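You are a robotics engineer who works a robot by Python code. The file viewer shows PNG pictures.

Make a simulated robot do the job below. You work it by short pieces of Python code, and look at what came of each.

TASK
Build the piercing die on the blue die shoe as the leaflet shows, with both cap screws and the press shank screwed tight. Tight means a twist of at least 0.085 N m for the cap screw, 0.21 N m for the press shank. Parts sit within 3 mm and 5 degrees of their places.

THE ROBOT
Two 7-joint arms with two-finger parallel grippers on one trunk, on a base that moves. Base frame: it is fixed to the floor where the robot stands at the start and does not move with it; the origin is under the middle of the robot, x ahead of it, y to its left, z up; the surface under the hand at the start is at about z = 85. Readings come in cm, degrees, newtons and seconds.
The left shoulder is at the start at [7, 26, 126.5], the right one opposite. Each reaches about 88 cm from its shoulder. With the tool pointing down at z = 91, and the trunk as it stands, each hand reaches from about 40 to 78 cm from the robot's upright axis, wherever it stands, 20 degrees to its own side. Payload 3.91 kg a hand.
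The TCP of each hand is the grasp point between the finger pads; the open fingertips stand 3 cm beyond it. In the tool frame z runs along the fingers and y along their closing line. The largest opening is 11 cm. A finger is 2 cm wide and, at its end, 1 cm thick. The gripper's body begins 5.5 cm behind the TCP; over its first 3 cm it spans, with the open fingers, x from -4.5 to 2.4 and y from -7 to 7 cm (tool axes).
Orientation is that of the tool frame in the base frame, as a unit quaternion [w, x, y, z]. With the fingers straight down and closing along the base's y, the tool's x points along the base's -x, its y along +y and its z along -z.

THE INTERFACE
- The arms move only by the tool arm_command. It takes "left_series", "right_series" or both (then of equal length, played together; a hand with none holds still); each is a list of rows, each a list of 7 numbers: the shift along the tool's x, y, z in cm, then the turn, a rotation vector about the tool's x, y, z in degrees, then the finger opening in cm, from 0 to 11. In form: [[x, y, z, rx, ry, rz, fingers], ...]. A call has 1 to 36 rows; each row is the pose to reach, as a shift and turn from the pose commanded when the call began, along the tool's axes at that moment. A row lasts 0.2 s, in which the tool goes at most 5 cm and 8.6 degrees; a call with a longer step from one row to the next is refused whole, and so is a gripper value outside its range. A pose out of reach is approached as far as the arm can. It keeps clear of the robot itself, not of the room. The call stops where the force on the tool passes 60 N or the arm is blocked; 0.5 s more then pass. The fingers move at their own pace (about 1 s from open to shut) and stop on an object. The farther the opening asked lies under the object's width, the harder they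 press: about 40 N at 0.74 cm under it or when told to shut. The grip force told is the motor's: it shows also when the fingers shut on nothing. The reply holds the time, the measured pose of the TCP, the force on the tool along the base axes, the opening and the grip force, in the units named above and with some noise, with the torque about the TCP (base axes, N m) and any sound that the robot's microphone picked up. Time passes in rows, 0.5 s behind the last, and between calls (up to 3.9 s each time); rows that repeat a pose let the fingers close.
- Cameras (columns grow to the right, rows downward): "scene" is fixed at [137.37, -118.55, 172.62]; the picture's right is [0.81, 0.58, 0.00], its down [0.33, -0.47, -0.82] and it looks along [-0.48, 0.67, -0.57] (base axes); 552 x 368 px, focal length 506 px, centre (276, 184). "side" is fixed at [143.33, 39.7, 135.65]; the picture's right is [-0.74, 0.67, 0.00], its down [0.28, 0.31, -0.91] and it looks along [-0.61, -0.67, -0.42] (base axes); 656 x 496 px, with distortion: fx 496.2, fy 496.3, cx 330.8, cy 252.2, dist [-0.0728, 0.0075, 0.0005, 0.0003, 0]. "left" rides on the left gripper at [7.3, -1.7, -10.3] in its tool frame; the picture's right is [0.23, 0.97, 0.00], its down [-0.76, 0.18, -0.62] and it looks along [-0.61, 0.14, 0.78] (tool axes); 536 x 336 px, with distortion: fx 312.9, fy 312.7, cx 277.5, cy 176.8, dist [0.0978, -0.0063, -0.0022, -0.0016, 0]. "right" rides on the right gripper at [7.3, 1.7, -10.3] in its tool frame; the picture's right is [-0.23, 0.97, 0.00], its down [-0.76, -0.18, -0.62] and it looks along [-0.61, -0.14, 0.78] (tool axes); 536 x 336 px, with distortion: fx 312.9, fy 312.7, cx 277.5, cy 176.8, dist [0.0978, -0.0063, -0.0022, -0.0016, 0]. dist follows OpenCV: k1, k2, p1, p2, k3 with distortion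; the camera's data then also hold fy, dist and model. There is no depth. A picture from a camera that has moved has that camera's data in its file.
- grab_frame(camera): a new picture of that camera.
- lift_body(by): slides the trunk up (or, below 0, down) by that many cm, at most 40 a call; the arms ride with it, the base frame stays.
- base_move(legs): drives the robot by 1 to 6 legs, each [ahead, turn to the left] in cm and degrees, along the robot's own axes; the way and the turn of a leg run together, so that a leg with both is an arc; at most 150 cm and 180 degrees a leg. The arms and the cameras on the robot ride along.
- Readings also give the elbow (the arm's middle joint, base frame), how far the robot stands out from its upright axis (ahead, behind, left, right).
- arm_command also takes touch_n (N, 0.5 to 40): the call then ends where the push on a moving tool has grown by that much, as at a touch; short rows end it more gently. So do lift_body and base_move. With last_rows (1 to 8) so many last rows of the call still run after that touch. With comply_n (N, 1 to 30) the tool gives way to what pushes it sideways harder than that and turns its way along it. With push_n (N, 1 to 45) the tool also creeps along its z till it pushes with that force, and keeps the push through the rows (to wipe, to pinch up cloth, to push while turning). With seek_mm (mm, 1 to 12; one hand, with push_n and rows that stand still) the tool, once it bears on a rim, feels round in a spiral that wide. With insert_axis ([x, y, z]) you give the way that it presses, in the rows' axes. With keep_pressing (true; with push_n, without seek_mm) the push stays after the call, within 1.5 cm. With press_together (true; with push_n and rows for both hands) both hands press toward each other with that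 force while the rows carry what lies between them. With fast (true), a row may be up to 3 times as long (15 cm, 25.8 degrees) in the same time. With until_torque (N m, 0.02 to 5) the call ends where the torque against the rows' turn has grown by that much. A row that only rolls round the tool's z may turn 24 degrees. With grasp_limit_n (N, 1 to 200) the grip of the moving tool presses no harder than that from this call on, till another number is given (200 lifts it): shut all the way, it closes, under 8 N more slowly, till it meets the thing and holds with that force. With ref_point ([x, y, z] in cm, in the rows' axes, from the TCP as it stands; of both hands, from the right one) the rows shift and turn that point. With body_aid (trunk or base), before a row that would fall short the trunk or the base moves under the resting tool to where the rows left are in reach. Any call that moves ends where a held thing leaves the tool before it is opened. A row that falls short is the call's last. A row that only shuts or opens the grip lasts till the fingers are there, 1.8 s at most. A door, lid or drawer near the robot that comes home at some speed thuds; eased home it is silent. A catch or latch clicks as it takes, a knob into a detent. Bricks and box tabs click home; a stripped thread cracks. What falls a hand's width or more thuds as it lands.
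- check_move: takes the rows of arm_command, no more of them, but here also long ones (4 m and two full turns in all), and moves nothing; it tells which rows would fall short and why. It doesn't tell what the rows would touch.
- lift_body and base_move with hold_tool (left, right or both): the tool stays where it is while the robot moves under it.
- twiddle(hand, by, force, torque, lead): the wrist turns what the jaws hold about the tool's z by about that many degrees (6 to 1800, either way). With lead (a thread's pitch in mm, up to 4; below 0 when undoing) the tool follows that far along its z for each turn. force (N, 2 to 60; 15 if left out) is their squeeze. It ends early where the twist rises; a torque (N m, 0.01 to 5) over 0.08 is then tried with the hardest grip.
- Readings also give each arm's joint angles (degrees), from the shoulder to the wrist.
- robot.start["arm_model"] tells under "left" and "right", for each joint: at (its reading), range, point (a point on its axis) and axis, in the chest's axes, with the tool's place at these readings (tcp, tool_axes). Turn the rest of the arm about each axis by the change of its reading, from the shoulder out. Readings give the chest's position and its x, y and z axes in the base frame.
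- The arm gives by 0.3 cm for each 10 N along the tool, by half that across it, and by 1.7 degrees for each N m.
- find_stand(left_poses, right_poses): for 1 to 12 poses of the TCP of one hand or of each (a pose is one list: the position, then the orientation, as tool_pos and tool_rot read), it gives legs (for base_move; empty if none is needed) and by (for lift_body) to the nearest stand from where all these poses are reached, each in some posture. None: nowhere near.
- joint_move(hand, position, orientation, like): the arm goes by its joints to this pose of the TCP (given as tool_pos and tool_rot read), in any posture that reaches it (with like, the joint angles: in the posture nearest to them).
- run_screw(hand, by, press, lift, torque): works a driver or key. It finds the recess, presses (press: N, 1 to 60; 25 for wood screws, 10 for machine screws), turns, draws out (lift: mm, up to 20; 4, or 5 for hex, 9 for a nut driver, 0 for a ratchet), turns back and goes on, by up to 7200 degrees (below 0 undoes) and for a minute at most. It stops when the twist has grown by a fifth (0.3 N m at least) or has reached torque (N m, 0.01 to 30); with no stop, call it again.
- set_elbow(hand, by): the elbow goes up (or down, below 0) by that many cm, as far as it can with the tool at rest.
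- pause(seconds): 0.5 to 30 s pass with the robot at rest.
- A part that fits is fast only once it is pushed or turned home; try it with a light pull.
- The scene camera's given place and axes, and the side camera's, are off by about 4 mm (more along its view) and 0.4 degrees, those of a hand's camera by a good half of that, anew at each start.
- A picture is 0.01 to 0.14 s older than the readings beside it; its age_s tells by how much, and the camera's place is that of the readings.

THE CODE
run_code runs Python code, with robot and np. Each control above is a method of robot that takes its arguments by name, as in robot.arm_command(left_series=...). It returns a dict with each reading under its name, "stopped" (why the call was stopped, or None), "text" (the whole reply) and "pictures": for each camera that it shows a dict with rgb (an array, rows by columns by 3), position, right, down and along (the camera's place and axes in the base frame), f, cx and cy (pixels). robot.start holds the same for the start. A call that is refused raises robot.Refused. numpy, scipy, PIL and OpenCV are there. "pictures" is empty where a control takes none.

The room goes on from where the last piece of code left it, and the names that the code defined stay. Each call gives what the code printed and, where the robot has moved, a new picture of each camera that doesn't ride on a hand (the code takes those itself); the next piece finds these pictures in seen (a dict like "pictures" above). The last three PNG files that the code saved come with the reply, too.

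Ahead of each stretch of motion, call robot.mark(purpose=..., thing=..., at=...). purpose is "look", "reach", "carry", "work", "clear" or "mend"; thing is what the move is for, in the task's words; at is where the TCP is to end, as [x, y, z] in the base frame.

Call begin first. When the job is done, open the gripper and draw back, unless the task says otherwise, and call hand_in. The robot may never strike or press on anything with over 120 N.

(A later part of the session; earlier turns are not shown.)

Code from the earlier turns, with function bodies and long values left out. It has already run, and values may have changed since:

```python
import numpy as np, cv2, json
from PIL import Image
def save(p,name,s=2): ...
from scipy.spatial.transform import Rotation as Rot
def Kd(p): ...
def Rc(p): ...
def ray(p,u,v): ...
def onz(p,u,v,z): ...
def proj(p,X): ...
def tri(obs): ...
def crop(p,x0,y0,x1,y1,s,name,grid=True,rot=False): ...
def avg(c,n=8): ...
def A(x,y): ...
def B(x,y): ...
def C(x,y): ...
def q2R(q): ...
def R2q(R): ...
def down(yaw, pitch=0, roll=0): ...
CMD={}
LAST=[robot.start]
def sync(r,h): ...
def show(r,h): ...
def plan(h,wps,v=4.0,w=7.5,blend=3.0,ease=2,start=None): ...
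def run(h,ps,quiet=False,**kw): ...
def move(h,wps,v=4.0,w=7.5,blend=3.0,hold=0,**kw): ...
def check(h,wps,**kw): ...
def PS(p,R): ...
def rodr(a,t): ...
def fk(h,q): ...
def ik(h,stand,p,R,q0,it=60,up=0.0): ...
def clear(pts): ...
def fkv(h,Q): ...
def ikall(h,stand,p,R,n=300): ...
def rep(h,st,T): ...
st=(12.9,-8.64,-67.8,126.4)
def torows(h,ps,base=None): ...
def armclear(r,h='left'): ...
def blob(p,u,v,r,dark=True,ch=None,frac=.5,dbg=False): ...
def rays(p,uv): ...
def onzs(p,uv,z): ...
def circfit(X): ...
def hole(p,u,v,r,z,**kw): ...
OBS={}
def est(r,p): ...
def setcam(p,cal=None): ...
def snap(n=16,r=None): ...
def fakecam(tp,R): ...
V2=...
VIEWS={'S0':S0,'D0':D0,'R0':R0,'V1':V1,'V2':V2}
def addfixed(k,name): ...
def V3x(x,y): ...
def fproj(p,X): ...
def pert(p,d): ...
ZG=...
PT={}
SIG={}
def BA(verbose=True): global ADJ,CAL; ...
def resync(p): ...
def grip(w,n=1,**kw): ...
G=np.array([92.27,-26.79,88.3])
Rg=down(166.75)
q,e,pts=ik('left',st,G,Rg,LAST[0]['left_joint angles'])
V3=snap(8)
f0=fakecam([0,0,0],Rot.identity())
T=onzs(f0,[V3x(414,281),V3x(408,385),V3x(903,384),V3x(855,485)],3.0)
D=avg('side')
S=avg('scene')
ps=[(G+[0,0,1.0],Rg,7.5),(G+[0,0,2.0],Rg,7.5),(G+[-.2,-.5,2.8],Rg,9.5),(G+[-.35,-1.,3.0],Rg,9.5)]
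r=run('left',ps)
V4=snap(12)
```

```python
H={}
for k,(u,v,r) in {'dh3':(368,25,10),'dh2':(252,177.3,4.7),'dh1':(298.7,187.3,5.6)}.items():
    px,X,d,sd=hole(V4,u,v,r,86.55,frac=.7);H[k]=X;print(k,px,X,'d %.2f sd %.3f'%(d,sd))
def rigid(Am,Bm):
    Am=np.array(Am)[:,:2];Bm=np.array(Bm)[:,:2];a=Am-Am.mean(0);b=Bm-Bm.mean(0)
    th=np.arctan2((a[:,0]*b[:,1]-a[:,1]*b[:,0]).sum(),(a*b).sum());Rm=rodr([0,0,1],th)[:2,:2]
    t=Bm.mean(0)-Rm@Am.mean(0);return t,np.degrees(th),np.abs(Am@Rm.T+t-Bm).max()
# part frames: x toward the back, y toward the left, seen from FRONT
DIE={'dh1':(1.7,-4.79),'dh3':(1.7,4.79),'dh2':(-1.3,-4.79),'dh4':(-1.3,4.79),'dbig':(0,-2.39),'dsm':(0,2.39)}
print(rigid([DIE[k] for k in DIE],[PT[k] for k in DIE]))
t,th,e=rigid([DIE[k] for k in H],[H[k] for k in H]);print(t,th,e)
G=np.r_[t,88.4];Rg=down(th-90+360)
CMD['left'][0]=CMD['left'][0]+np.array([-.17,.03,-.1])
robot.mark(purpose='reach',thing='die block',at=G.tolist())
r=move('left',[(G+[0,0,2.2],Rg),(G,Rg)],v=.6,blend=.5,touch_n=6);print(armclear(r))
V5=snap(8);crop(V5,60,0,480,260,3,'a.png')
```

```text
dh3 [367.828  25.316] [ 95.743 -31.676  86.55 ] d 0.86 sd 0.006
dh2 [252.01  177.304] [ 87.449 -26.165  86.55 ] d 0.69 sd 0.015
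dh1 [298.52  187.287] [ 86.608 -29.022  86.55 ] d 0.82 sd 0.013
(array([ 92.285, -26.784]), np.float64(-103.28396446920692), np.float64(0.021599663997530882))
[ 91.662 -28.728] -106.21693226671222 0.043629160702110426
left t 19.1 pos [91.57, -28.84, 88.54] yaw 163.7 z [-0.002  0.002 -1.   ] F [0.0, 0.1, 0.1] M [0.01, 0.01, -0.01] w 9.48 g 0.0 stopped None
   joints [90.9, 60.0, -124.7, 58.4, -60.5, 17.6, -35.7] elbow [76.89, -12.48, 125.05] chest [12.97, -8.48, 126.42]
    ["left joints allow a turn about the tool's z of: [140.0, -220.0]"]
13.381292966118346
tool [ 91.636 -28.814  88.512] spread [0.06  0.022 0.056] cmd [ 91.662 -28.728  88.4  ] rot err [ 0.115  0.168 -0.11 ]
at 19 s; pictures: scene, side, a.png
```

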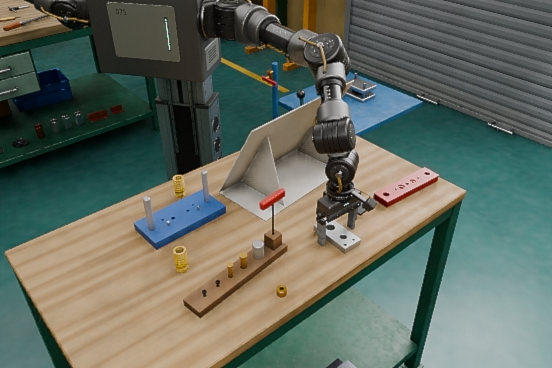

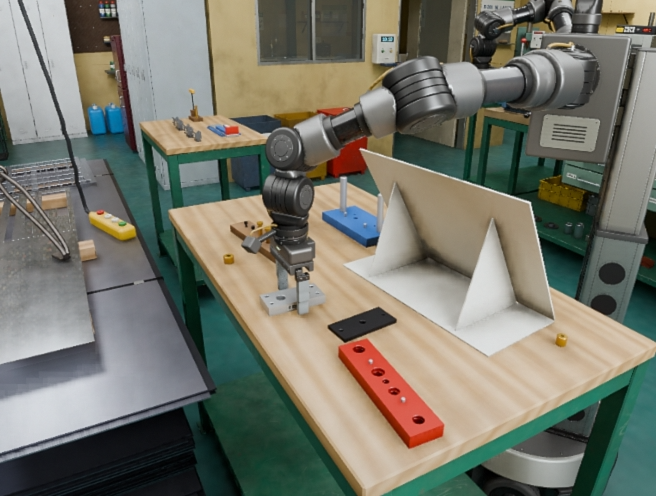

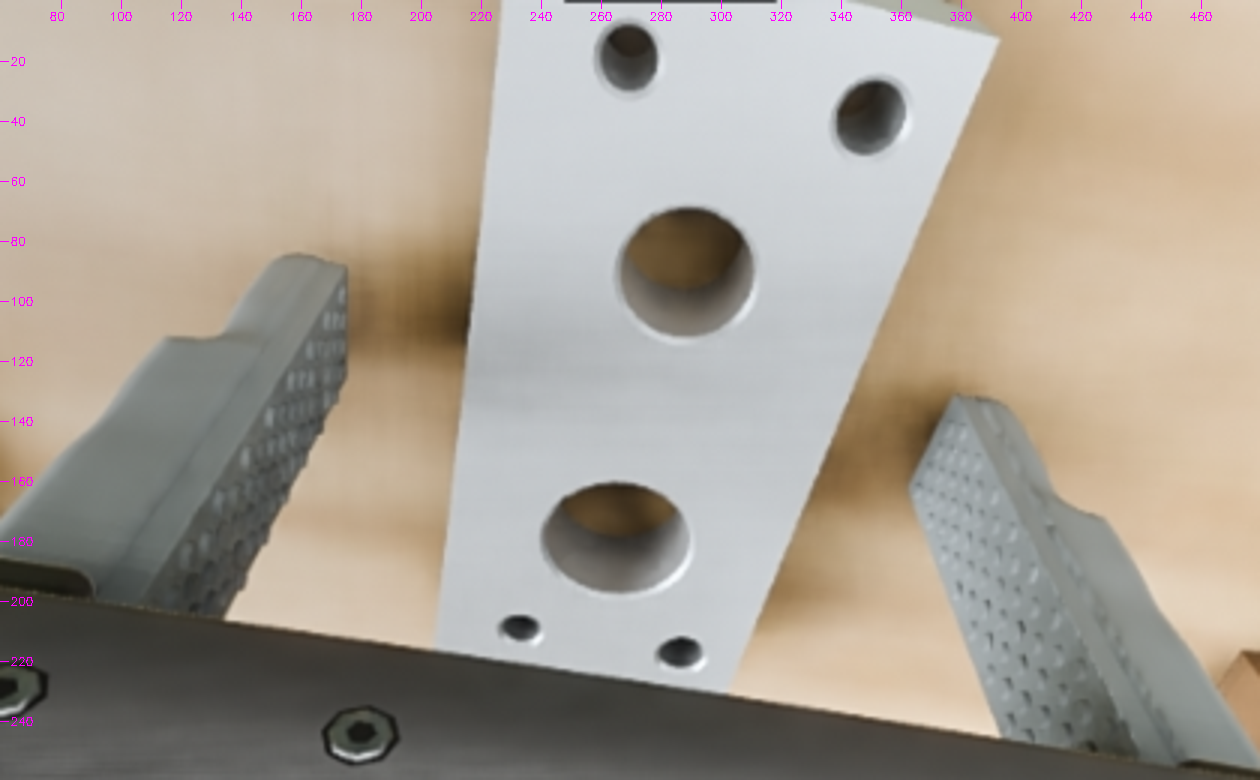

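```python
VIEWS['V4']=V4;VIEWS['V5']=V5
for k,(u,v,r) in {'dh3':(368,25,10),'dh2':(252,177.3,4.7),'dh1':(298.7,187.3,5.6)}.items():
    OBS['V4',k+'b']=hole(V4,u,v,r,86.55,frac=.7)[0]
HV={'dh4':(269.3,18.5,10),'dh3':(349.7,38.5,11.5),'dh2':(233,208.7,5),'dh1':(286.3,217,6)}
for k,(u,v,r) in HV.items():
    px,X,d,sd=hole(V5,u,v,r,86.55,frac=.7);OBS['V5',k+'b']=px;print(k,px,X,'d %.2f sd %.3f'%(d,sd))
ZG[1]+=['dh1b','dh2b','dh3b','dh4b']
robot.mark(purpose='reach',thing='die block',at=(G-[0,0,.2]).tolist())
r=run('left',[(G-[0,0,.2],Rg,9.5),(G-[0,0,.2],Rg,0.)])
V6=snap(8)
robot.mark(purpose='carry',thing='die block',at=(G+[0,0,5]).tolist())
r=move('left',[(G+[0,0,5],Rg)],v=2)
V7=snap(12);crop(V6,60,0,480,260,3,'a.png');crop(V7,60,0,480,260,3,'b.png')
```

```text
dh4 [268.741  18.663] [ 96.576 -28.786  86.55 ] d 0.72 sd 0.008
dh3 [349.274  38.712] [ 95.745 -31.663  86.55 ] d 0.85 sd 0.006
dh2 [232.65  208.718] [ 87.427 -26.128  86.55 ] d 0.69 sd 0.020
dh1 [285.981 216.964] [ 86.602 -28.989  86.55 ] d 0.82 sd 0.016
left t 20.4 pos [91.47, -28.85, 88.23] yaw 163.7 z [-0.002  0.002 -1.   ] F [-1.2, -0.8, 2.8] M [0.2, 0.05, 0.05] w 5.56 g 39.9 stopped None
   joints [90.5, 59.9, -124.7, 58.2, -60.2, 17.5, -35.7] elbow [76.53, -13.03, 124.66] chest [12.97, -8.47, 126.42]
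    ["left joints allow a turn about the tool's z of: [140.0, -230.0]"]
tool [ 91.62  -28.835  88.252] spread [0.121 0.073 0.041] cmd [ 91.662 -28.728  88.2  ] rot err [ 0.128  0.109 -0.026]
left t 21.9 pos [91.68, -28.89, 93.29] yaw 163.7 z [-0.003  0.005 -1.   ] F [0.3, -0.4, -7.6] M [0.03, 0.0, 0.02] w 5.56 g 39.7 stopped None
   joints [98.2, 62.0, -124.2, 61.5, -67.9, 16.0, -37.2] elbow [77.17, -11.67, 127.56] chest [12.98, -8.66, 126.57]
    ["left joints allow a turn about the tool's z of: [140.0, -220.0]"]
tool [ 91.686 -28.884  93.348] spread [0.015 0.01  0.118] cmd [ 91.662 -28.728  93.4  ] rot err [ 0.221  0.22  -0.025]
at 22 s; pictures: scene, side, a.png, b.png
```

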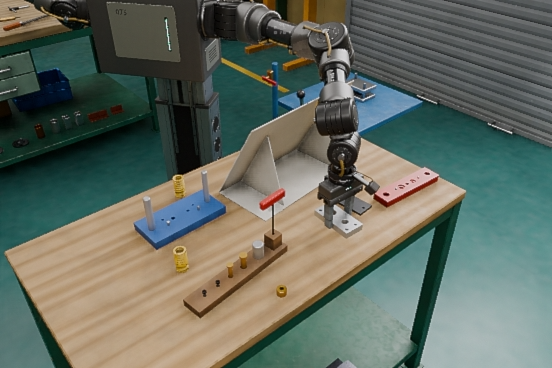

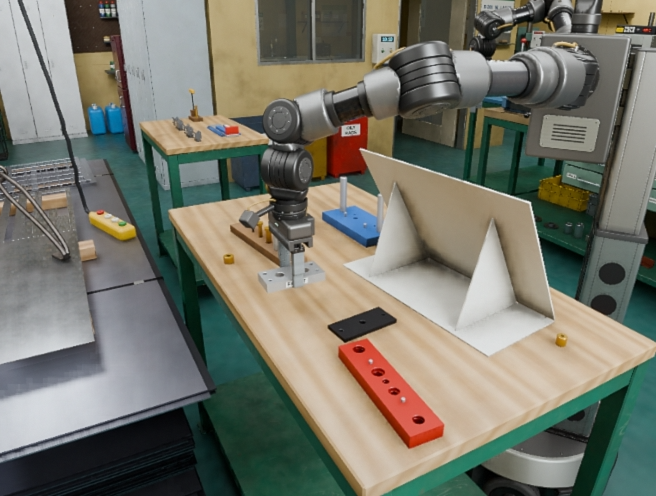

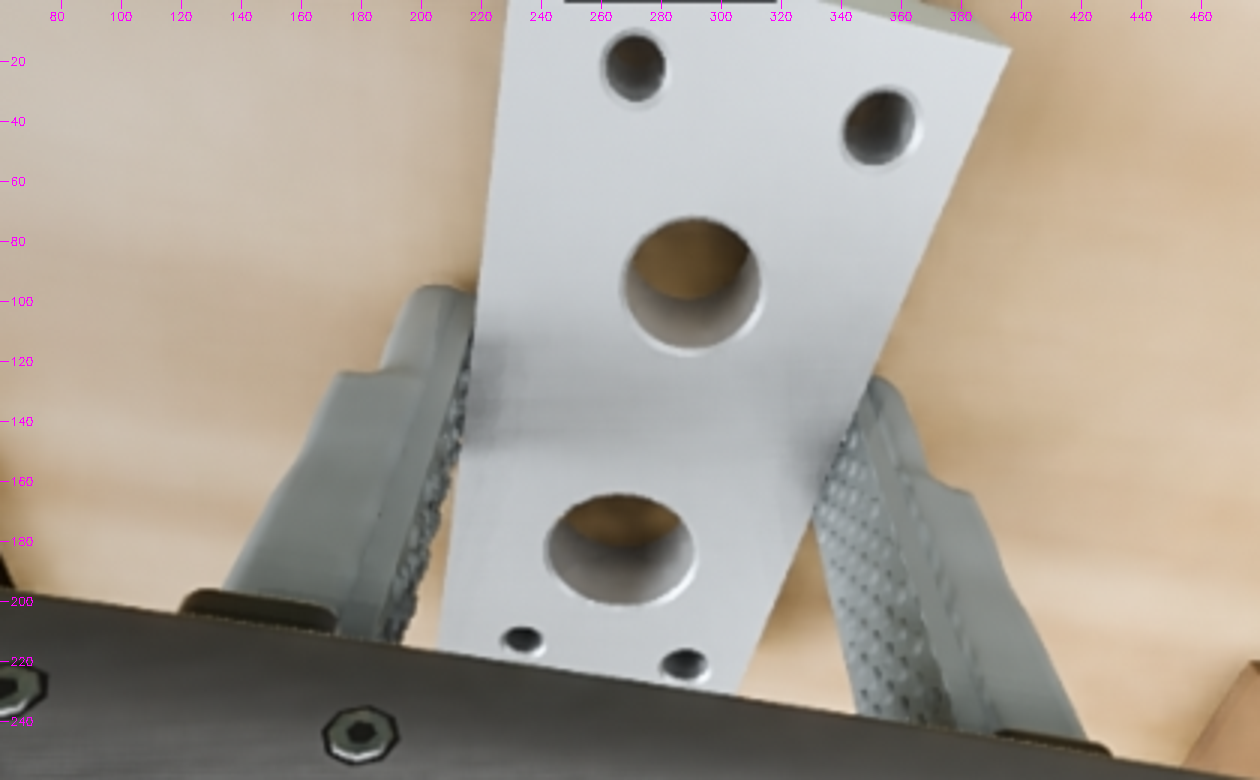

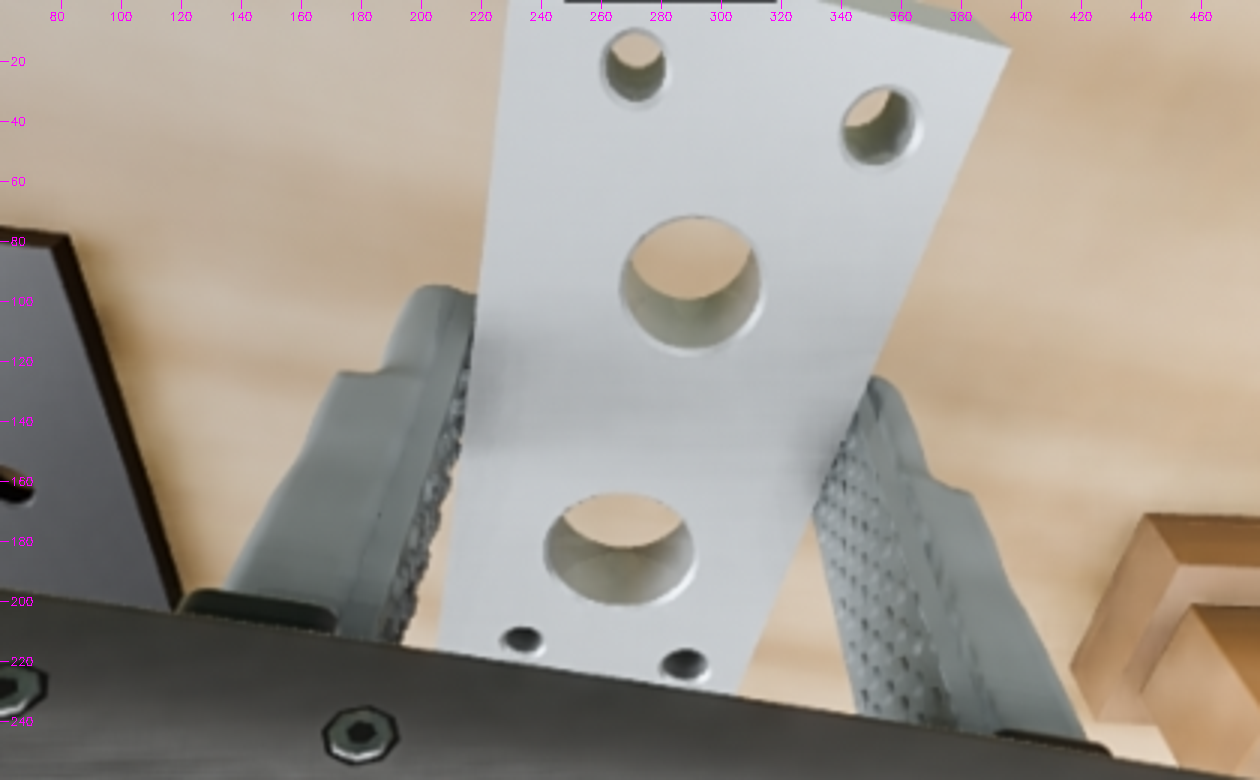

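```python
HV={'dh4':(271.3,22,10),'dh3':(352.7,42,11.5),'dh2':(233.7,212.5,5),'dh1':(287.5,220.7,6)}
Hh={}
for k,(u,v,r) in HV.items():
    px,X,d,sd=hole(V6,u,v,r,86.55,frac=.7);Hh[k]=X
t,th,e=rigid([DIE[k] for k in Hh],[Hh[k] for k in Hh]);print(t,th,e)
inh=V6['tR'].inv().apply(np.r_[t,86.55]-V6['tp']);inR=V6['tR'].inv()*Rot.from_euler('z',th,degrees=True);print('in hand',inh,inR.as_euler('xyz',degrees=True))
wps=[([90.5,-31,110],down(172)),([74,-50,110],down(225)),([62,-49.5,101],down(258.2))]
f=fakecam(wps[-1][0],wps[-1][1]);print({k:proj(f,PT[k])[0].round() for k in ['scrR','bigR','smL','scrL','dowR','dowL','postR']})
c=check('left',wps,v=3.5,blend=6)
if 'every row' in c['text']:
    robot.mark(purpose='carry',thing='die block',at=wps[-1][0])
    r=move('left',wps,v=3.5,blend=6);print(armclear(r))
    V8=snap();crop(V8,0,0,536,260,3,'a.png')
```

```text
[ 91.583 -28.789] -106.18210949220713 0.033487770343427314
in hand [-0.044 -0.031  1.702] [-179.86     0.092   89.939]
{'scrR': array([143.,  83.]), 'bigR': array([160.,  56.]), 'smL': array([158., -22.]), 'scrL': array([132., -80.]), 'dowR': array([180.,  98.]), 'dowL': array([182., -61.]), 'postR': array([116., 211.])}
every row is in reach
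left t 26.2 pos [61.8, -49.65, 101.05] yaw -101.6 z [-0.002 -0.004 -1.   ] F [1.6, 0.1, -8.1] M [0.01, 0.0, 0.04] w 5.56 g 40.3 stopped None
   joints [105.4, 34.2, -115.8, 91.7, -72.4, 12.2, 112.6] elbow [69.15, -27.6, 133.83] chest [12.92, -8.62, 126.26]
    ["left joints allow a turn about the tool's z of: [290.0, -60.0]"]
19.545126227432892
tool [ 61.857 -49.572 100.98 ] spread [0.044 0.063 0.05 ] cmd [ 62.  -49.5 101. ] rot err [-0.186  0.25   0.062]
at 26 s; pictures: scene, side, a.png
```

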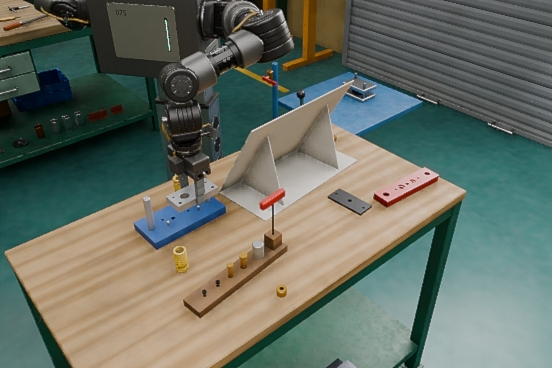

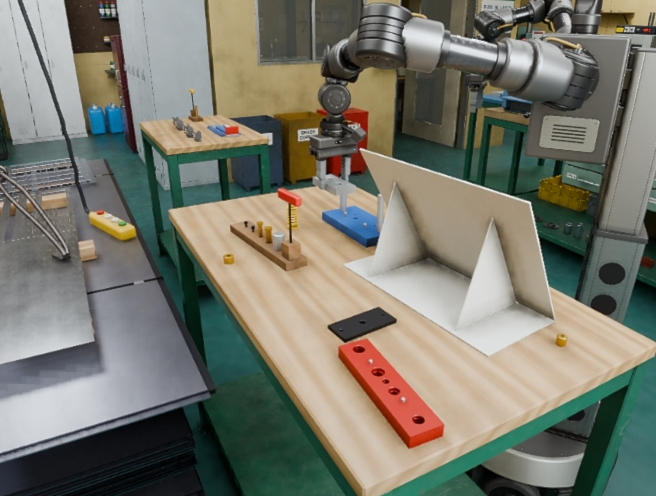

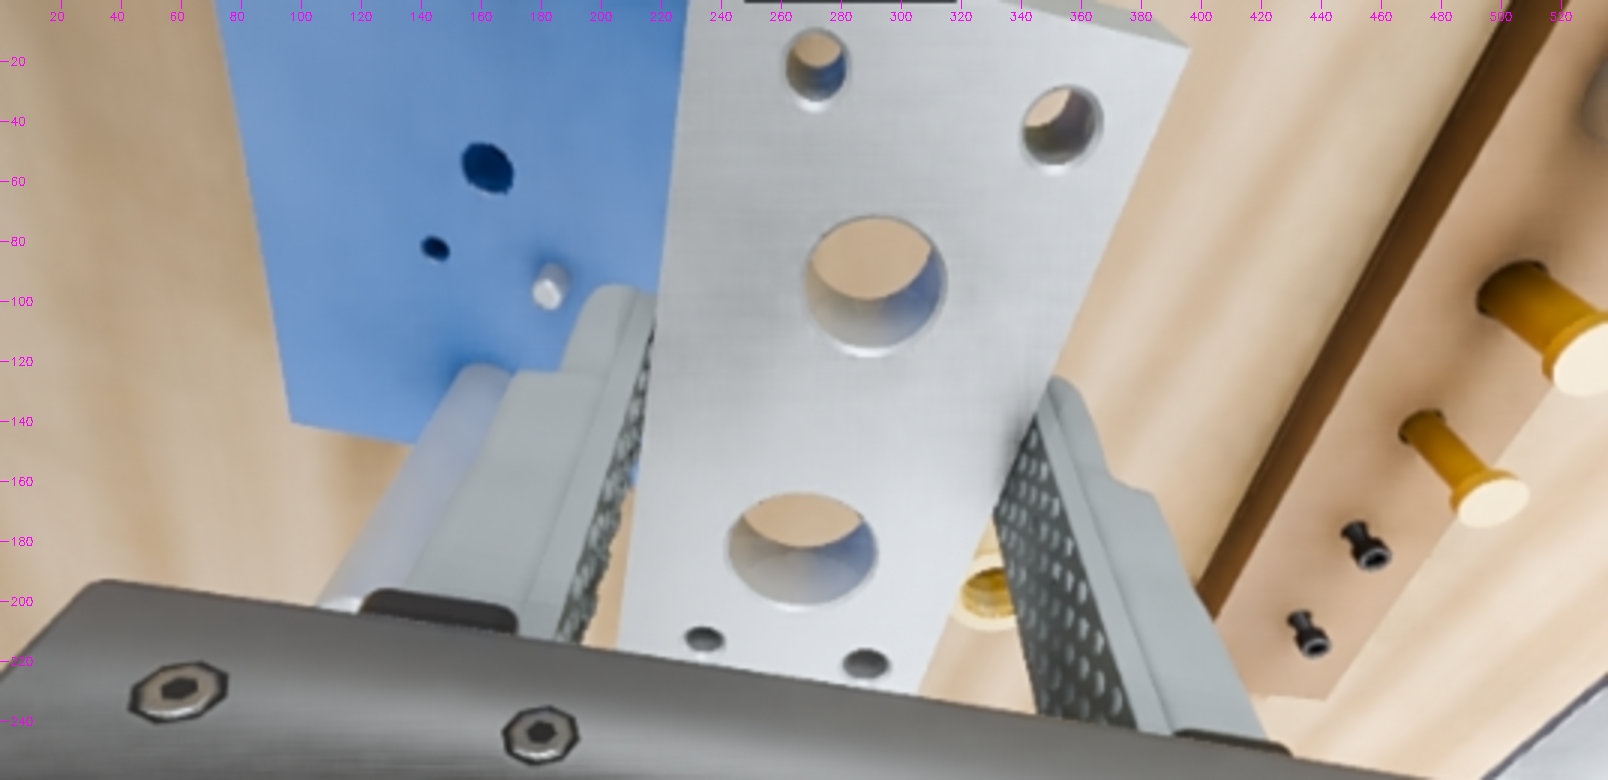

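```python
VIEWS['V8']=V8
for k,(u,v,r) in {'bigR':(162,55.5,8),'scrR':(144.5,82.3,4)}.items():
    px,X,d,sd=hole(V8,u,v,r,87.15);OBS['V8',k]=px;print(k,px,X,'d %.2f sd %.3f'%(d,sd),PT[k])
def F3(x,y): return np.array([x/3-.5,y/3-.5])
OBS['V8','dowR']=F3(547,296);SIG['V8','dowR']=.6
OBS['V8','shoeFR']=F3(290,422);SIG['V8','shoeFR']=.5
OBS['V8','pS']=F3(1494,501);OBS['V8','s2']=F3(1375,558);OBS['V8','s1']=F3(1314,647)
for k in ['pS','s1','s2']: SIG['V8',k]=.5;SIG['S0',k]=.5;SIG['D0',k]=.5
BA()
for k in ['scrR','bigR','smL','scrL','dowR','dowL','postR','postL','dbig','s1','s2','pS']: print(k,PT[k])
SH={'dowR':(1.7,-4.79),'dowL':(1.7,4.79),'scrR':(-1.3,-4.79),'scrL':(-1.3,4.79),'bigR':(0,-2.39),'smL':(0,2.39)}
print(rigid([SH[k] for k in SH],[PT[k] for k in SH]))
```

```text
bigR [162.176  55.66 ] [ 53.403 -49.964  87.15 ] d 1.17 sd 0.019 [ 53.439 -49.853  87.132]
scrR [144.799  82.37 ] [ 51.637 -52.031  87.15 ] d 0.60 sd 0.017 [ 51.677 -51.925  87.131]
cal [ 0.069 -0.106 -0.018  0.168  0.276  0.378] sd [0.058 0.042 0.078 0.172 0.126 0.096] tip [0.963 2.979 0.002 0.016] cost 22.667686392777235 123
S0 [ 0.25  -0.483  0.211 -0.331 -0.271  0.093] {}
D0 [ 0.037 -0.064 -0.598  0.127 -0.113 -0.311] {}
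R0 [-0.009 -0.101 -0.358 -0.076  0.32  -0.006] {}
V1 [-0.001  0.002 -0.002 -0.004  0.008  0.004] {}
V2 [-0.006 -0.01   0.032 -0.001  0.006  0.   ] {}
V4 [ 0.004  0.012  0.009  0.001 -0.001 -0.004] {}
V5 [-0.004 -0.012 -0.012 -0.001  0.     0.004] {}
V8 [ 0.005  0.016 -0.012  0.003 -0.005 -0.008] {}
scrR [ 51.668 -51.968  87.194]
bigR [ 53.431 -49.903  87.195]
smL [ 54.413 -45.211  87.193]
scrL [ 53.641 -42.599  87.193]
dowR [ 54.613 -52.587  88.35 ]
dowL [ 56.569 -43.206  88.349]
postR [ 52.155 -56.189  97.045]
postL [ 55.847 -38.992  97.044]
dbig [ 89.991 -26.226  86.575]
s1 [ 78.617 -65.086  88.157]
s2 [ 79.108 -61.077  88.195]
pS [ 79.552 -57.08   90.575]
(array([ 53.926, -47.552]), np.float64(-11.828068313304655), np.float64(0.012432610075443051))
at 26 s; pictures: none, as the robot has not moved
```

```python
SC=np.array([53.926,-47.552,87.2]);STH=-11.83
def shoe(x,y,z=0): return SC+rodr([0,0,1],np.radians(STH))@np.array([x,y,z],float)
Rp=Rot.from_euler('z',STH,degrees=True)*inR.inv()
Gp=shoe(0,0,1.6)-Rp.apply(inh);print(Gp,Rp.as_matrix())
def trim(p,k=.7):
    # shift the book-kept commanded pose toward the measured one (free air only)
    CMD['left'][0]=CMD['left'][0]+k*(p['tp']-CMD['left'][0])
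    CMD['left'][1]=Rot.from_rotvec(k*(p['tR']*CMD['left'][1].inv()).as_rotvec())*CMD['left'][1]
trim(V8)
robot.mark(purpose='carry',thing='die block',at=Gp.tolist())
r=move('left',[(Gp+[0,0,8],Rp),(Gp+[0,0,2],Rp)],v=2,blend=3,hold=1);print(armclear(r))
V9=snap();crop(V9,60,0,480,260,3,'a.png')
```

```text
[ 53.968 -47.512  90.502] [[ 0.206  0.979 -0.002]
 [ 0.979 -0.206 -0.002]
 [-0.002 -0.002 -1.   ]]
left t 29.1 pos [54.09, -47.46, 92.58] yaw -101.9 z [ 0.001 -0.002 -1.   ] F [-0.7, 0.6, -7.1] M [-0.04, -0.02, 0.0] w 5.56 g 39.9 stopped None
   joints [95.7, 29.7, -115.3, 100.9, -67.0, 0.6, 126.0] elbow [67.75, -30.68, 128.66] chest [12.92, -8.66, 126.33]
    ["left joints allow a turn about the tool's z of: [300.0, -50.0]"]
15.004218012724863
tool [ 54.066 -47.524  92.575] spread [0.037 0.059 0.022] cmd [ 53.968 -47.512  92.502] rot err [-0.009 -0.073 -0.054]
at 29 s; pictures: scene, side, a.png
```

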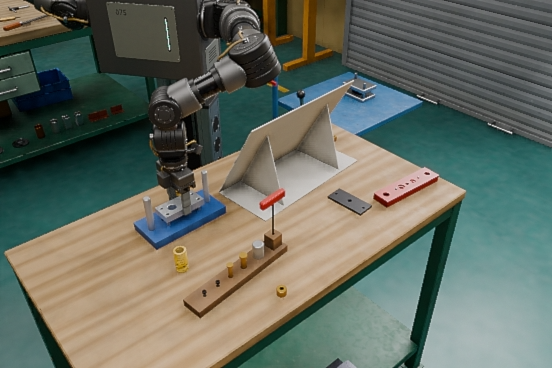

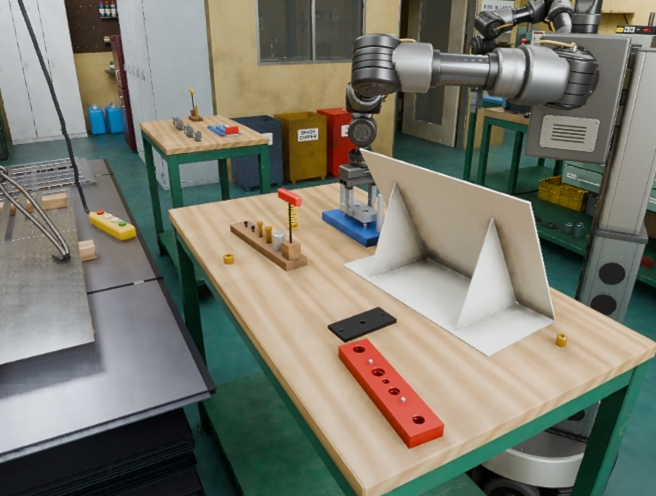

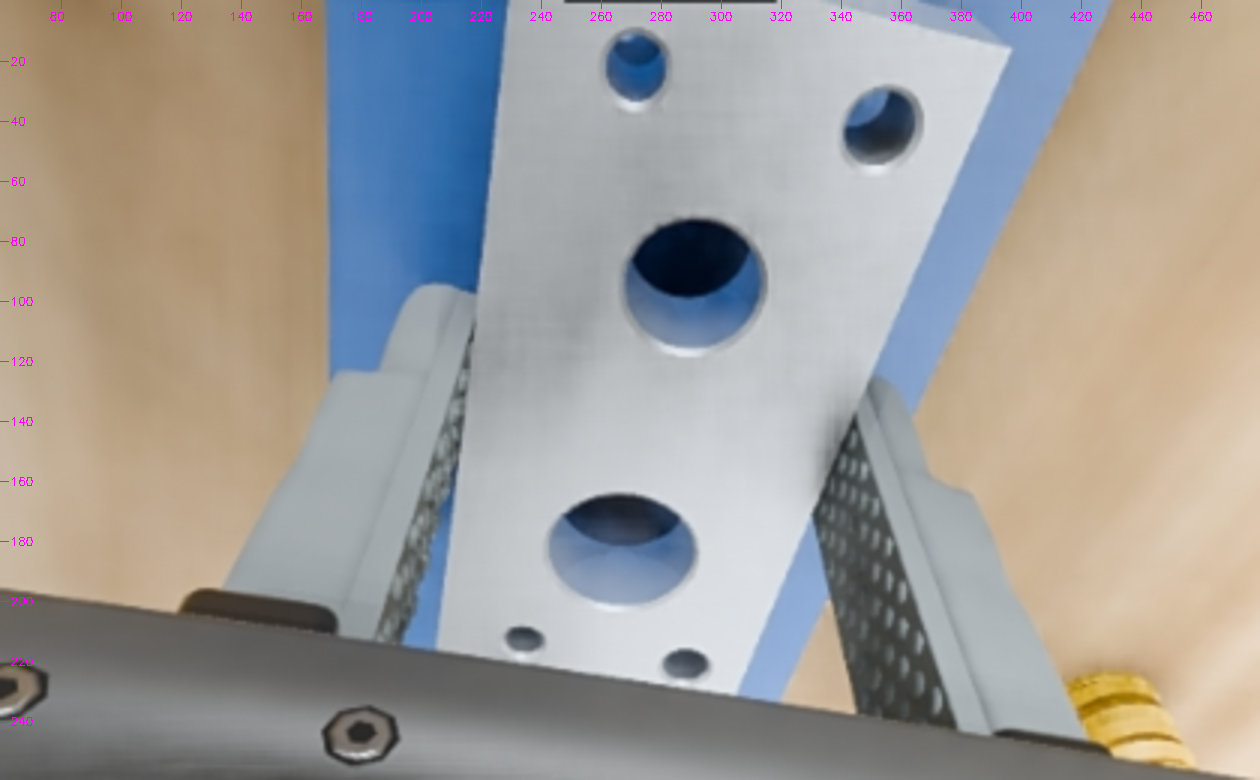

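```python
def toshoe(X): return (np.atleast_2d(X)-SC)@rodr([0,0,1],np.radians(STH))
e9=toshoe(onzs(V9,[V3x(326,10),V3x(329,360),V3x(1106,10),V3x(916,410)],87.2));print(e9)
print(toshoe([PT[k] for k in ['shoeFR','shoeFL','shoeBR','shoeBL','postR','postL']]))
off=e9[:,0].mean()-toshoe([PT[k] for k in ['shoeFR','shoeFL','shoeBR','shoeBL']])[:,0].mean();print('off',off)
trim(V9,.8)
robot.mark(purpose='carry',thing='die block',at=Gp.tolist())
r=move('left',[(Gp+[0,0,1.5],Rp),(Gp-[0,0,.6],Rp)],v=.2,blend=.1,touch_n=12)
V10=snap();crop(V10,60,0,480,260,3,'a.png')
```

```text
[[-5.491  3.627  0.   ]
 [-5.473 -2.052  0.   ]
 [ 5.449  6.07   0.   ]
 [ 5.486 -0.662  0.   ]]
[[ -5.485 -11.16   -0.009]
 [ -5.571  11.086  -0.008]
 [  5.468 -11.142  -0.009]
 [  5.503  11.136  -0.01 ]
 [  0.038  -8.816   9.845]
 [  0.125   8.772   9.844]]
off 0.014261792977829257
left t 32.7 pos [53.96, -47.62, 90.71] yaw -101.9 z [ 0.  0. -1.] F [-0.9, -3.8, -7.2] M [-0.08, 0.03, -0.01] w 5.56 g 40.3 stopped stopped in row 15 (left hand): the force on the tool changed by as much as was asked; the commanded pose now lies on the row's line, as far along as the tool got
   joints [93.2, 29.3, -115.4, 99.4, -65.8, -1.0, 124.9] elbow [67.49, -31.1, 126.81] chest [12.88, -8.7, 126.32]
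    ["left joints allow a turn about the tool's z of: [300.0, -50.0]", "stopped in row 15 (left hand): the force on the tool changed by as much as was asked; the commanded pose now lies on the row's line, as far along as the tool got"]
tool [ 53.928 -47.608  90.663] spread [0.051 0.041 0.034] cmd [ 53.96 -47.62  90.71] rot err [-0.128  0.104  0.035]
at 33 s; pictures: scene, side, a.png
```

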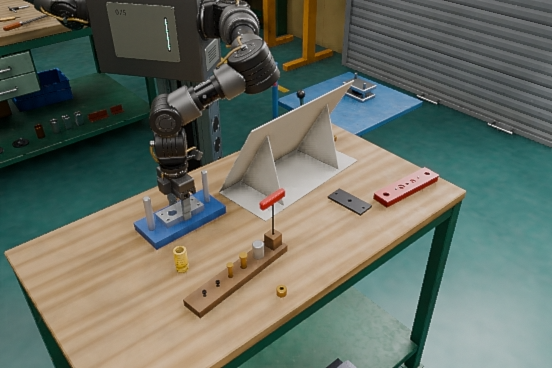

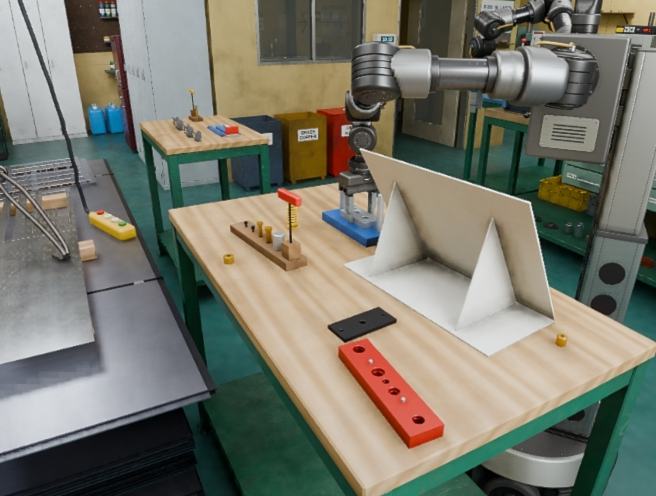

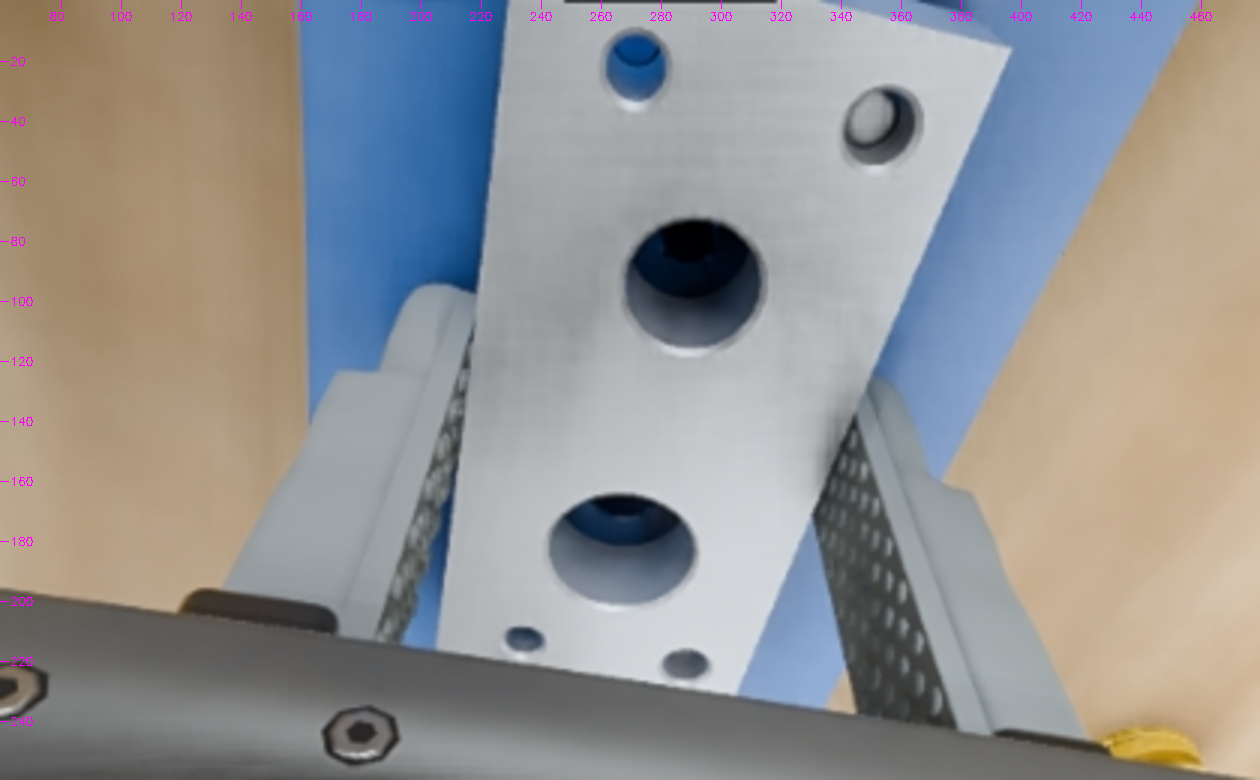

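```python
def overlay(p,circs,x0,y0,x1,y1,s,name,gain=1):
    a=np.clip(np.asarray(p['rgb'],float)*gain,0,255).astype(np.uint8)[y0:y1,x0:x1]
    im=np.array(Image.fromarray(a).resize(((x1-x0)*s,(y1-y0)*s),Image.BICUBIC))
    for c,d in circs:
        q=fproj(p,np.array([[c[0]+d/2*np.cos(t),c[1]+d/2*np.sin(t),c[2]] for t in np.linspace(0,6.283,36)]))
        for u,v in q: cv2.circle(im,(int((u-x0+.5)*s),int((v-y0+.5)*s)),1,(255,0,0),-1)
    for x in range((x0//10+1)*10,x1,10):
        X=int((x-x0+.5)*s); cv2.line(im,(X,0),(X,8),(255,0,255),1); cv2.putText(im,str(x),(X-12,20),0,0.38,(255,0,255),1)
    for y in range((y0//10+1)*10,y1,10):
        Y=int((y-y0+.5)*s); cv2.line(im,(0,Y),(8,Y),(255,0,255),1); cv2.putText(im,str(y),(10,Y+4),0,0.38,(255,0,255),1)
    Image.fromarray(im).save(name)
overlay(V10,[(shoe(1.7,4.79,1.15),.5),(shoe(-1.3,4.79,0),.6),(shoe(0,2.39,0),.75),(shoe(0,2.39,0),1.8)],250,0,380,125,9,'a.png',gain=1.5)
overlay(V7,[],250,0,380,125,9,'b.png')
print(toshoe(V10['tp']+V10['tR'].apply(inh)))
print(toshoe(onzs(V10,[V3x(298,10),V3x(309,420),V3x(1182,10),V3x(944,476)],87.2)))
```

```text
[[-0.019 -0.103  1.762]]
[[-5.489  3.883  0.   ]
 [-5.437 -2.246  0.   ]
 [ 5.365  6.312  0.   ]
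 [ 5.514 -0.936  0.   ]]
at 33 s; pictures: a.png, b.png
```

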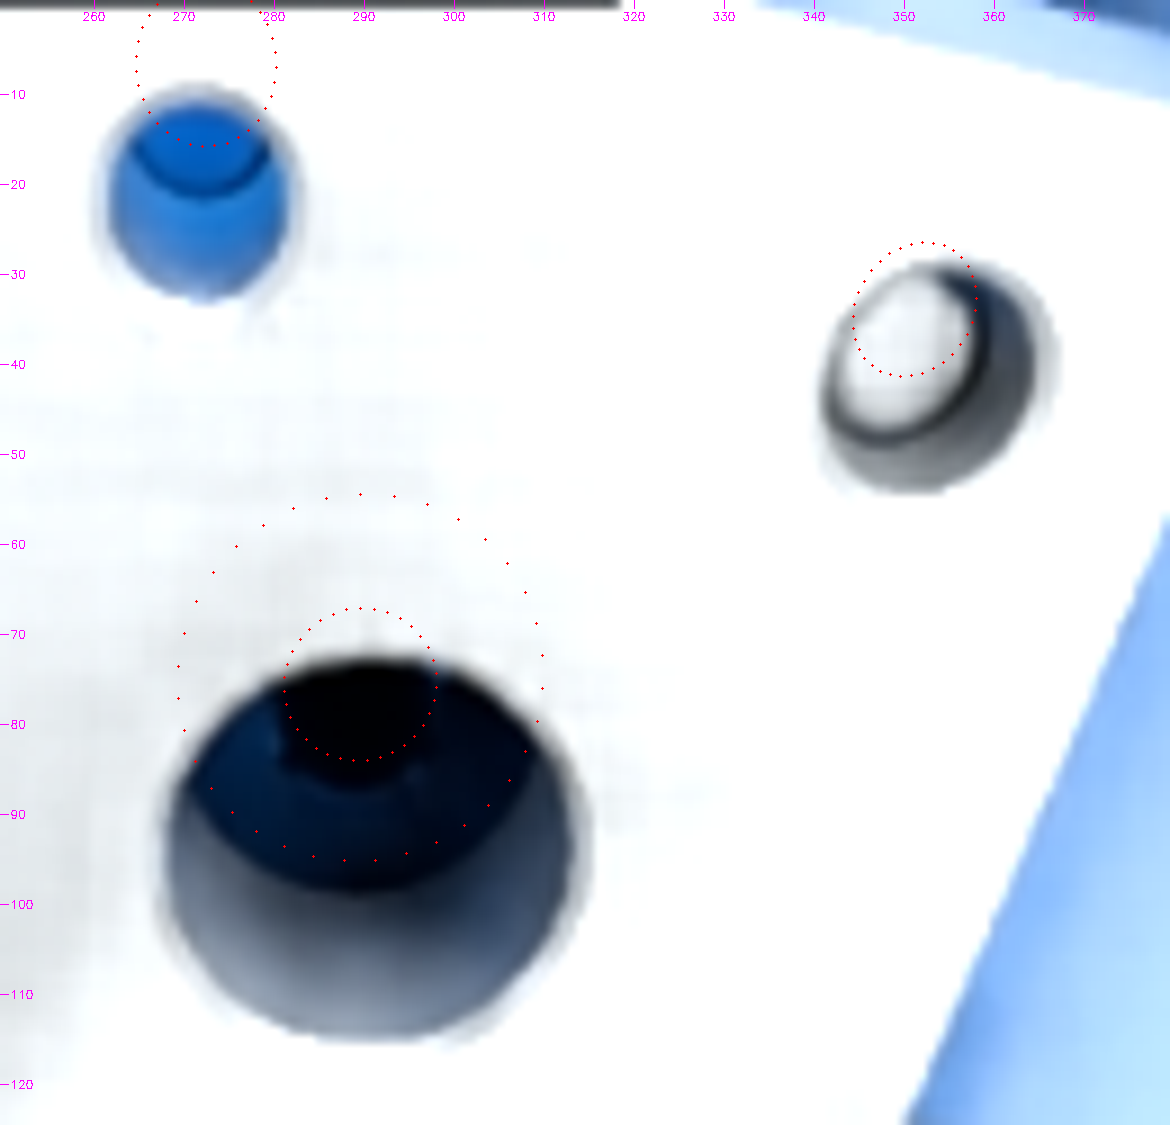

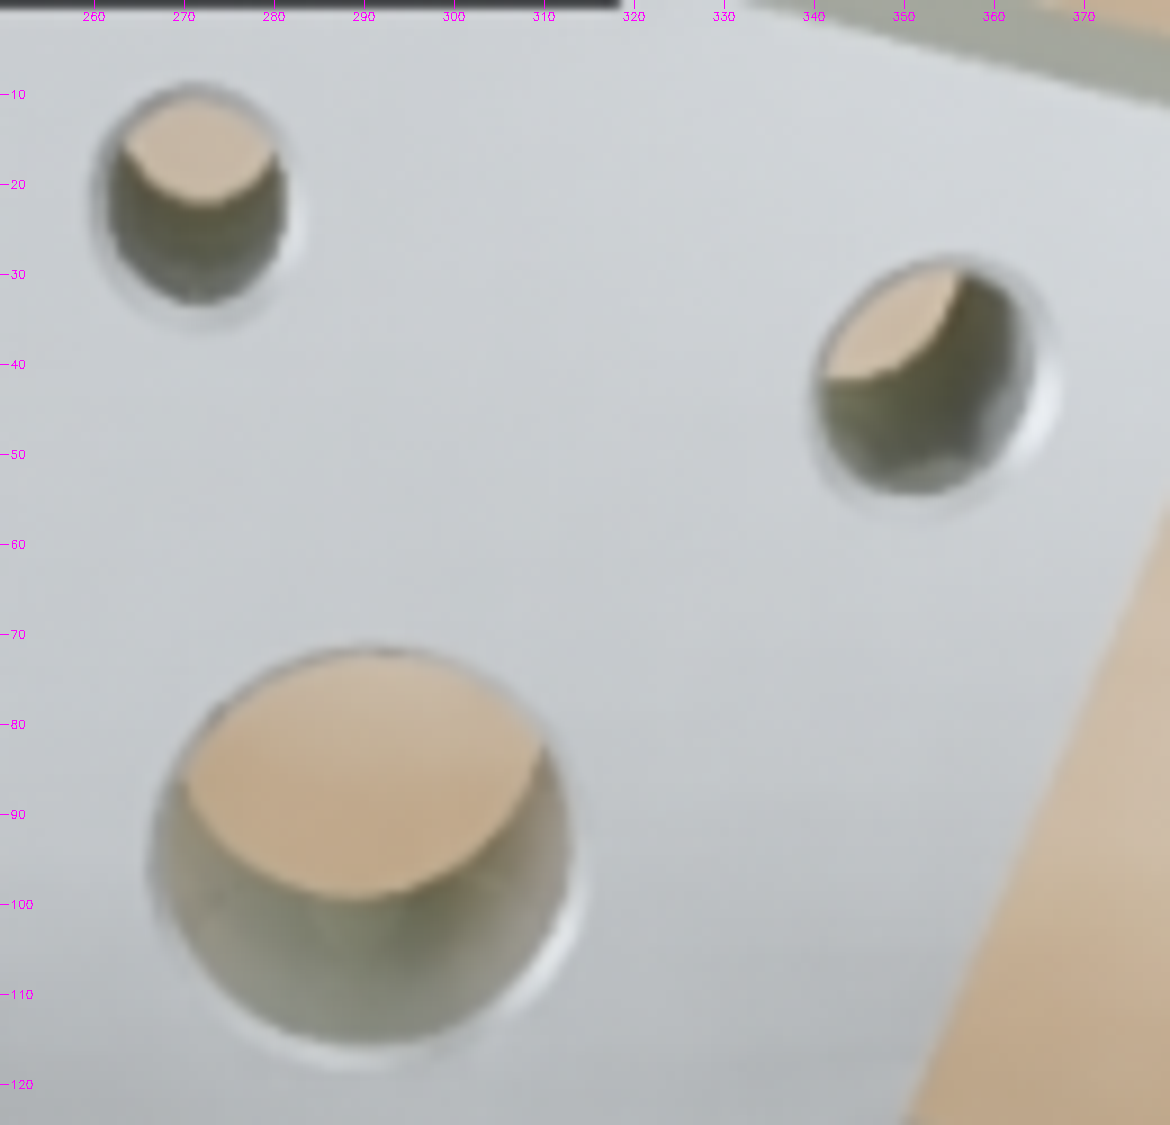

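```python
resync(V10);p0=V10['tp'].copy()
robot.mark(purpose='work',thing='die block',at=(p0-[0,0,.2]).tolist())
r=run('left',[(p0+[0,-.04,-.25],Rp,0.),(p0+[0,-.05,-.5],Rp,0.),(p0+[0,-.05,-.7],Rp,0.)])
```

```text
left t 33.5 pos [53.96, -47.62, 90.71] yaw -101.9 z [-0.002 -0.001 -1.   ] F [1.0, -1.2, 9.9] M [-0.06, -0.15, -0.01] w 5.56 g 39.8 stopped None
   joints [93.0, 29.3, -115.4, 99.0, -65.7, -1.0, 124.6] elbow [67.52, -30.92, 126.93] chest [12.66, -8.44, 126.38]
    ["left joints allow a turn about the tool's z of: [300.0, -50.0]"]
at 34 s; pictures: scene, side
```

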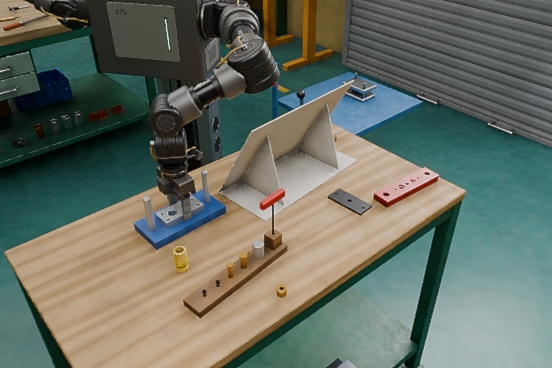

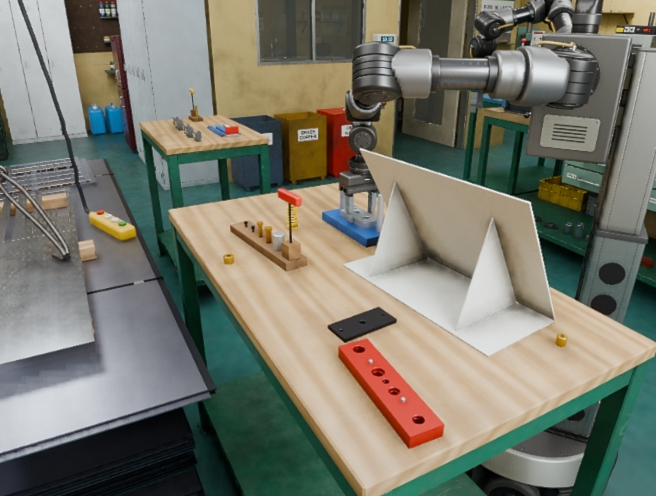

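```python
V11=snap(8)
p1=CMD['left'][0]+[0,0,.3]
robot.mark(purpose='clear',thing='die block',at=[54.5,-46.5,101])
r=run('left',[(p1,Rp,0.),(p1,Rp,8.)],quiet=True)
r=move('left',[(p1+[0,0,6],Rp),([54.5,-46.8,101.5],Rp)],v=3)
V12=snap();crop(V12,120,0,440,230,4,'a.png')
D=avg('side');crop(D,310,170,400,255,10,'b.png')
for h_,cz in [(-95,126.4),(-100,126.4),(-105,126.4),(-100,118)]:
    rep('left',(12.95,-8.63,h_,cz),{'s1':([78.6,-65.1,90.6],-110),'s1hi':([78,-62,97],-110),'holeL':([53.64,-42.6,93],-110),'holeLhi':([53.64,-42.6,101],-110),'b1':([91.3,-53.1,88.9],-110)})
```

```text
tool [ 53.903 -47.559  90.66 ] spread [0.093 0.114 0.037] cmd [ 53.928 -47.658  89.963] rot err [-0.097  0.007  0.088]
    ["left joints allow a turn about the tool's z of: [300.0, -50.0]"]
left t 36.1 pos [54.42, -46.63, 101.54] yaw -101.9 z [-0.002 -0.001 -1.   ] F [-0.5, 0.7, 0.0] M [0.04, 0.0, 0.03] w 7.97 g 0.1 stopped None
   joints [106.9, 32.1, -114.5, 107.2, -71.0, 9.1, 129.5] elbow [68.49, -28.78, 134.85] chest [12.87, -8.51, 126.48]
    ["left joints allow a turn about the tool's z of: [300.0, -40.0]"]
tool [ 54.503 -46.556 101.459] spread [0.061 0.054 0.073] cmd [ 54.5 -46.8 101.5] rot err [-0.059 -0.025 -0.046]
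left (12.95, -8.63, -95, 126.4)
   s1      | [  55   35   17   30   64  -94 -117] m20 c16(10..21) | none
   s1hi    | [105  33 127  61  54  32 155] m17 c26(16..26) | [-59 132  -8  68 -20  41 105] m7 c25(22..26)
   holeL   | [102   2 124 136  56 -14 125] m8 c17(11..17) | [-50 136  -9 135 -20 -15 129] m9 c17(15..17)
   holeLhi | [136  17 143 141  14  -5 126] m3 c20(20..20) | [-32 140 -14 141 -23  -5 131] m3 c20(20..20)
   b1      | [  49   48   36   24   49  -87 -121] m22 c8(2..11) | none
left (12.95, -8.63, -100, 126.4)
   s1      | [  90   62 -128   40  -63   28   65] m19 c17(11..23) | none
   s1hi    | [109  38 126  66  50  32 149] m21 c27(16..27) | [-52 123 -10  70 -28  37  97] m14 c25(19..27)
   holeL   | [118  24 140 138  26 -18 122] m6 c17(11..17) | [-43 128 -16 138 -22 -18 126] m6 c17(13..17)
   holeLhi | none | none
   b1      | [  41   52   43   27   51  -89 -124] m25 c9(2..12) | none
left (12.95, -8.63, -105, 126.4)
   s1      | [  89   71 -124   44  -65   24   63] m19 c17(12..25) | none
   s1hi    | [112  44 122  69  49  30 145] m25 c28(16..28) | [-41 116 -17  72 -34  35  92] m25 c25(17..28)
   holeL   | [123  35 137 139  21 -20 117] m5 c17(11..17) | [-51 139 -39 139  10 -20 118] m5 c17(11..17)
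   holeLhi | none | none
   b1      | [  69   76 -125   23  -55   46   50] m21 c12(3..13) | none
left (12.95, -8.63, -100, 118)
   s1      | [109  41 129  56  51  39 155] m17 c21(13..22) | [-56 128 -12  63 -21  46 103] m10 c19(16..21)
   s1hi    | [122  36 121  70  48  40 146] m26 c25(14..25) | [-41 120   2  67 -57  36  80] m25 c18(14..25)
   holeL   | none | none
   holeLhi | none | none
   b1      | [110  62 129  43  50  46 141] m18 c12(1..14) | [-51 115 -28  54 -12  50  92] m15 c13(9..14)
at 36 s; pictures: scene, side, a.png, b.png
```

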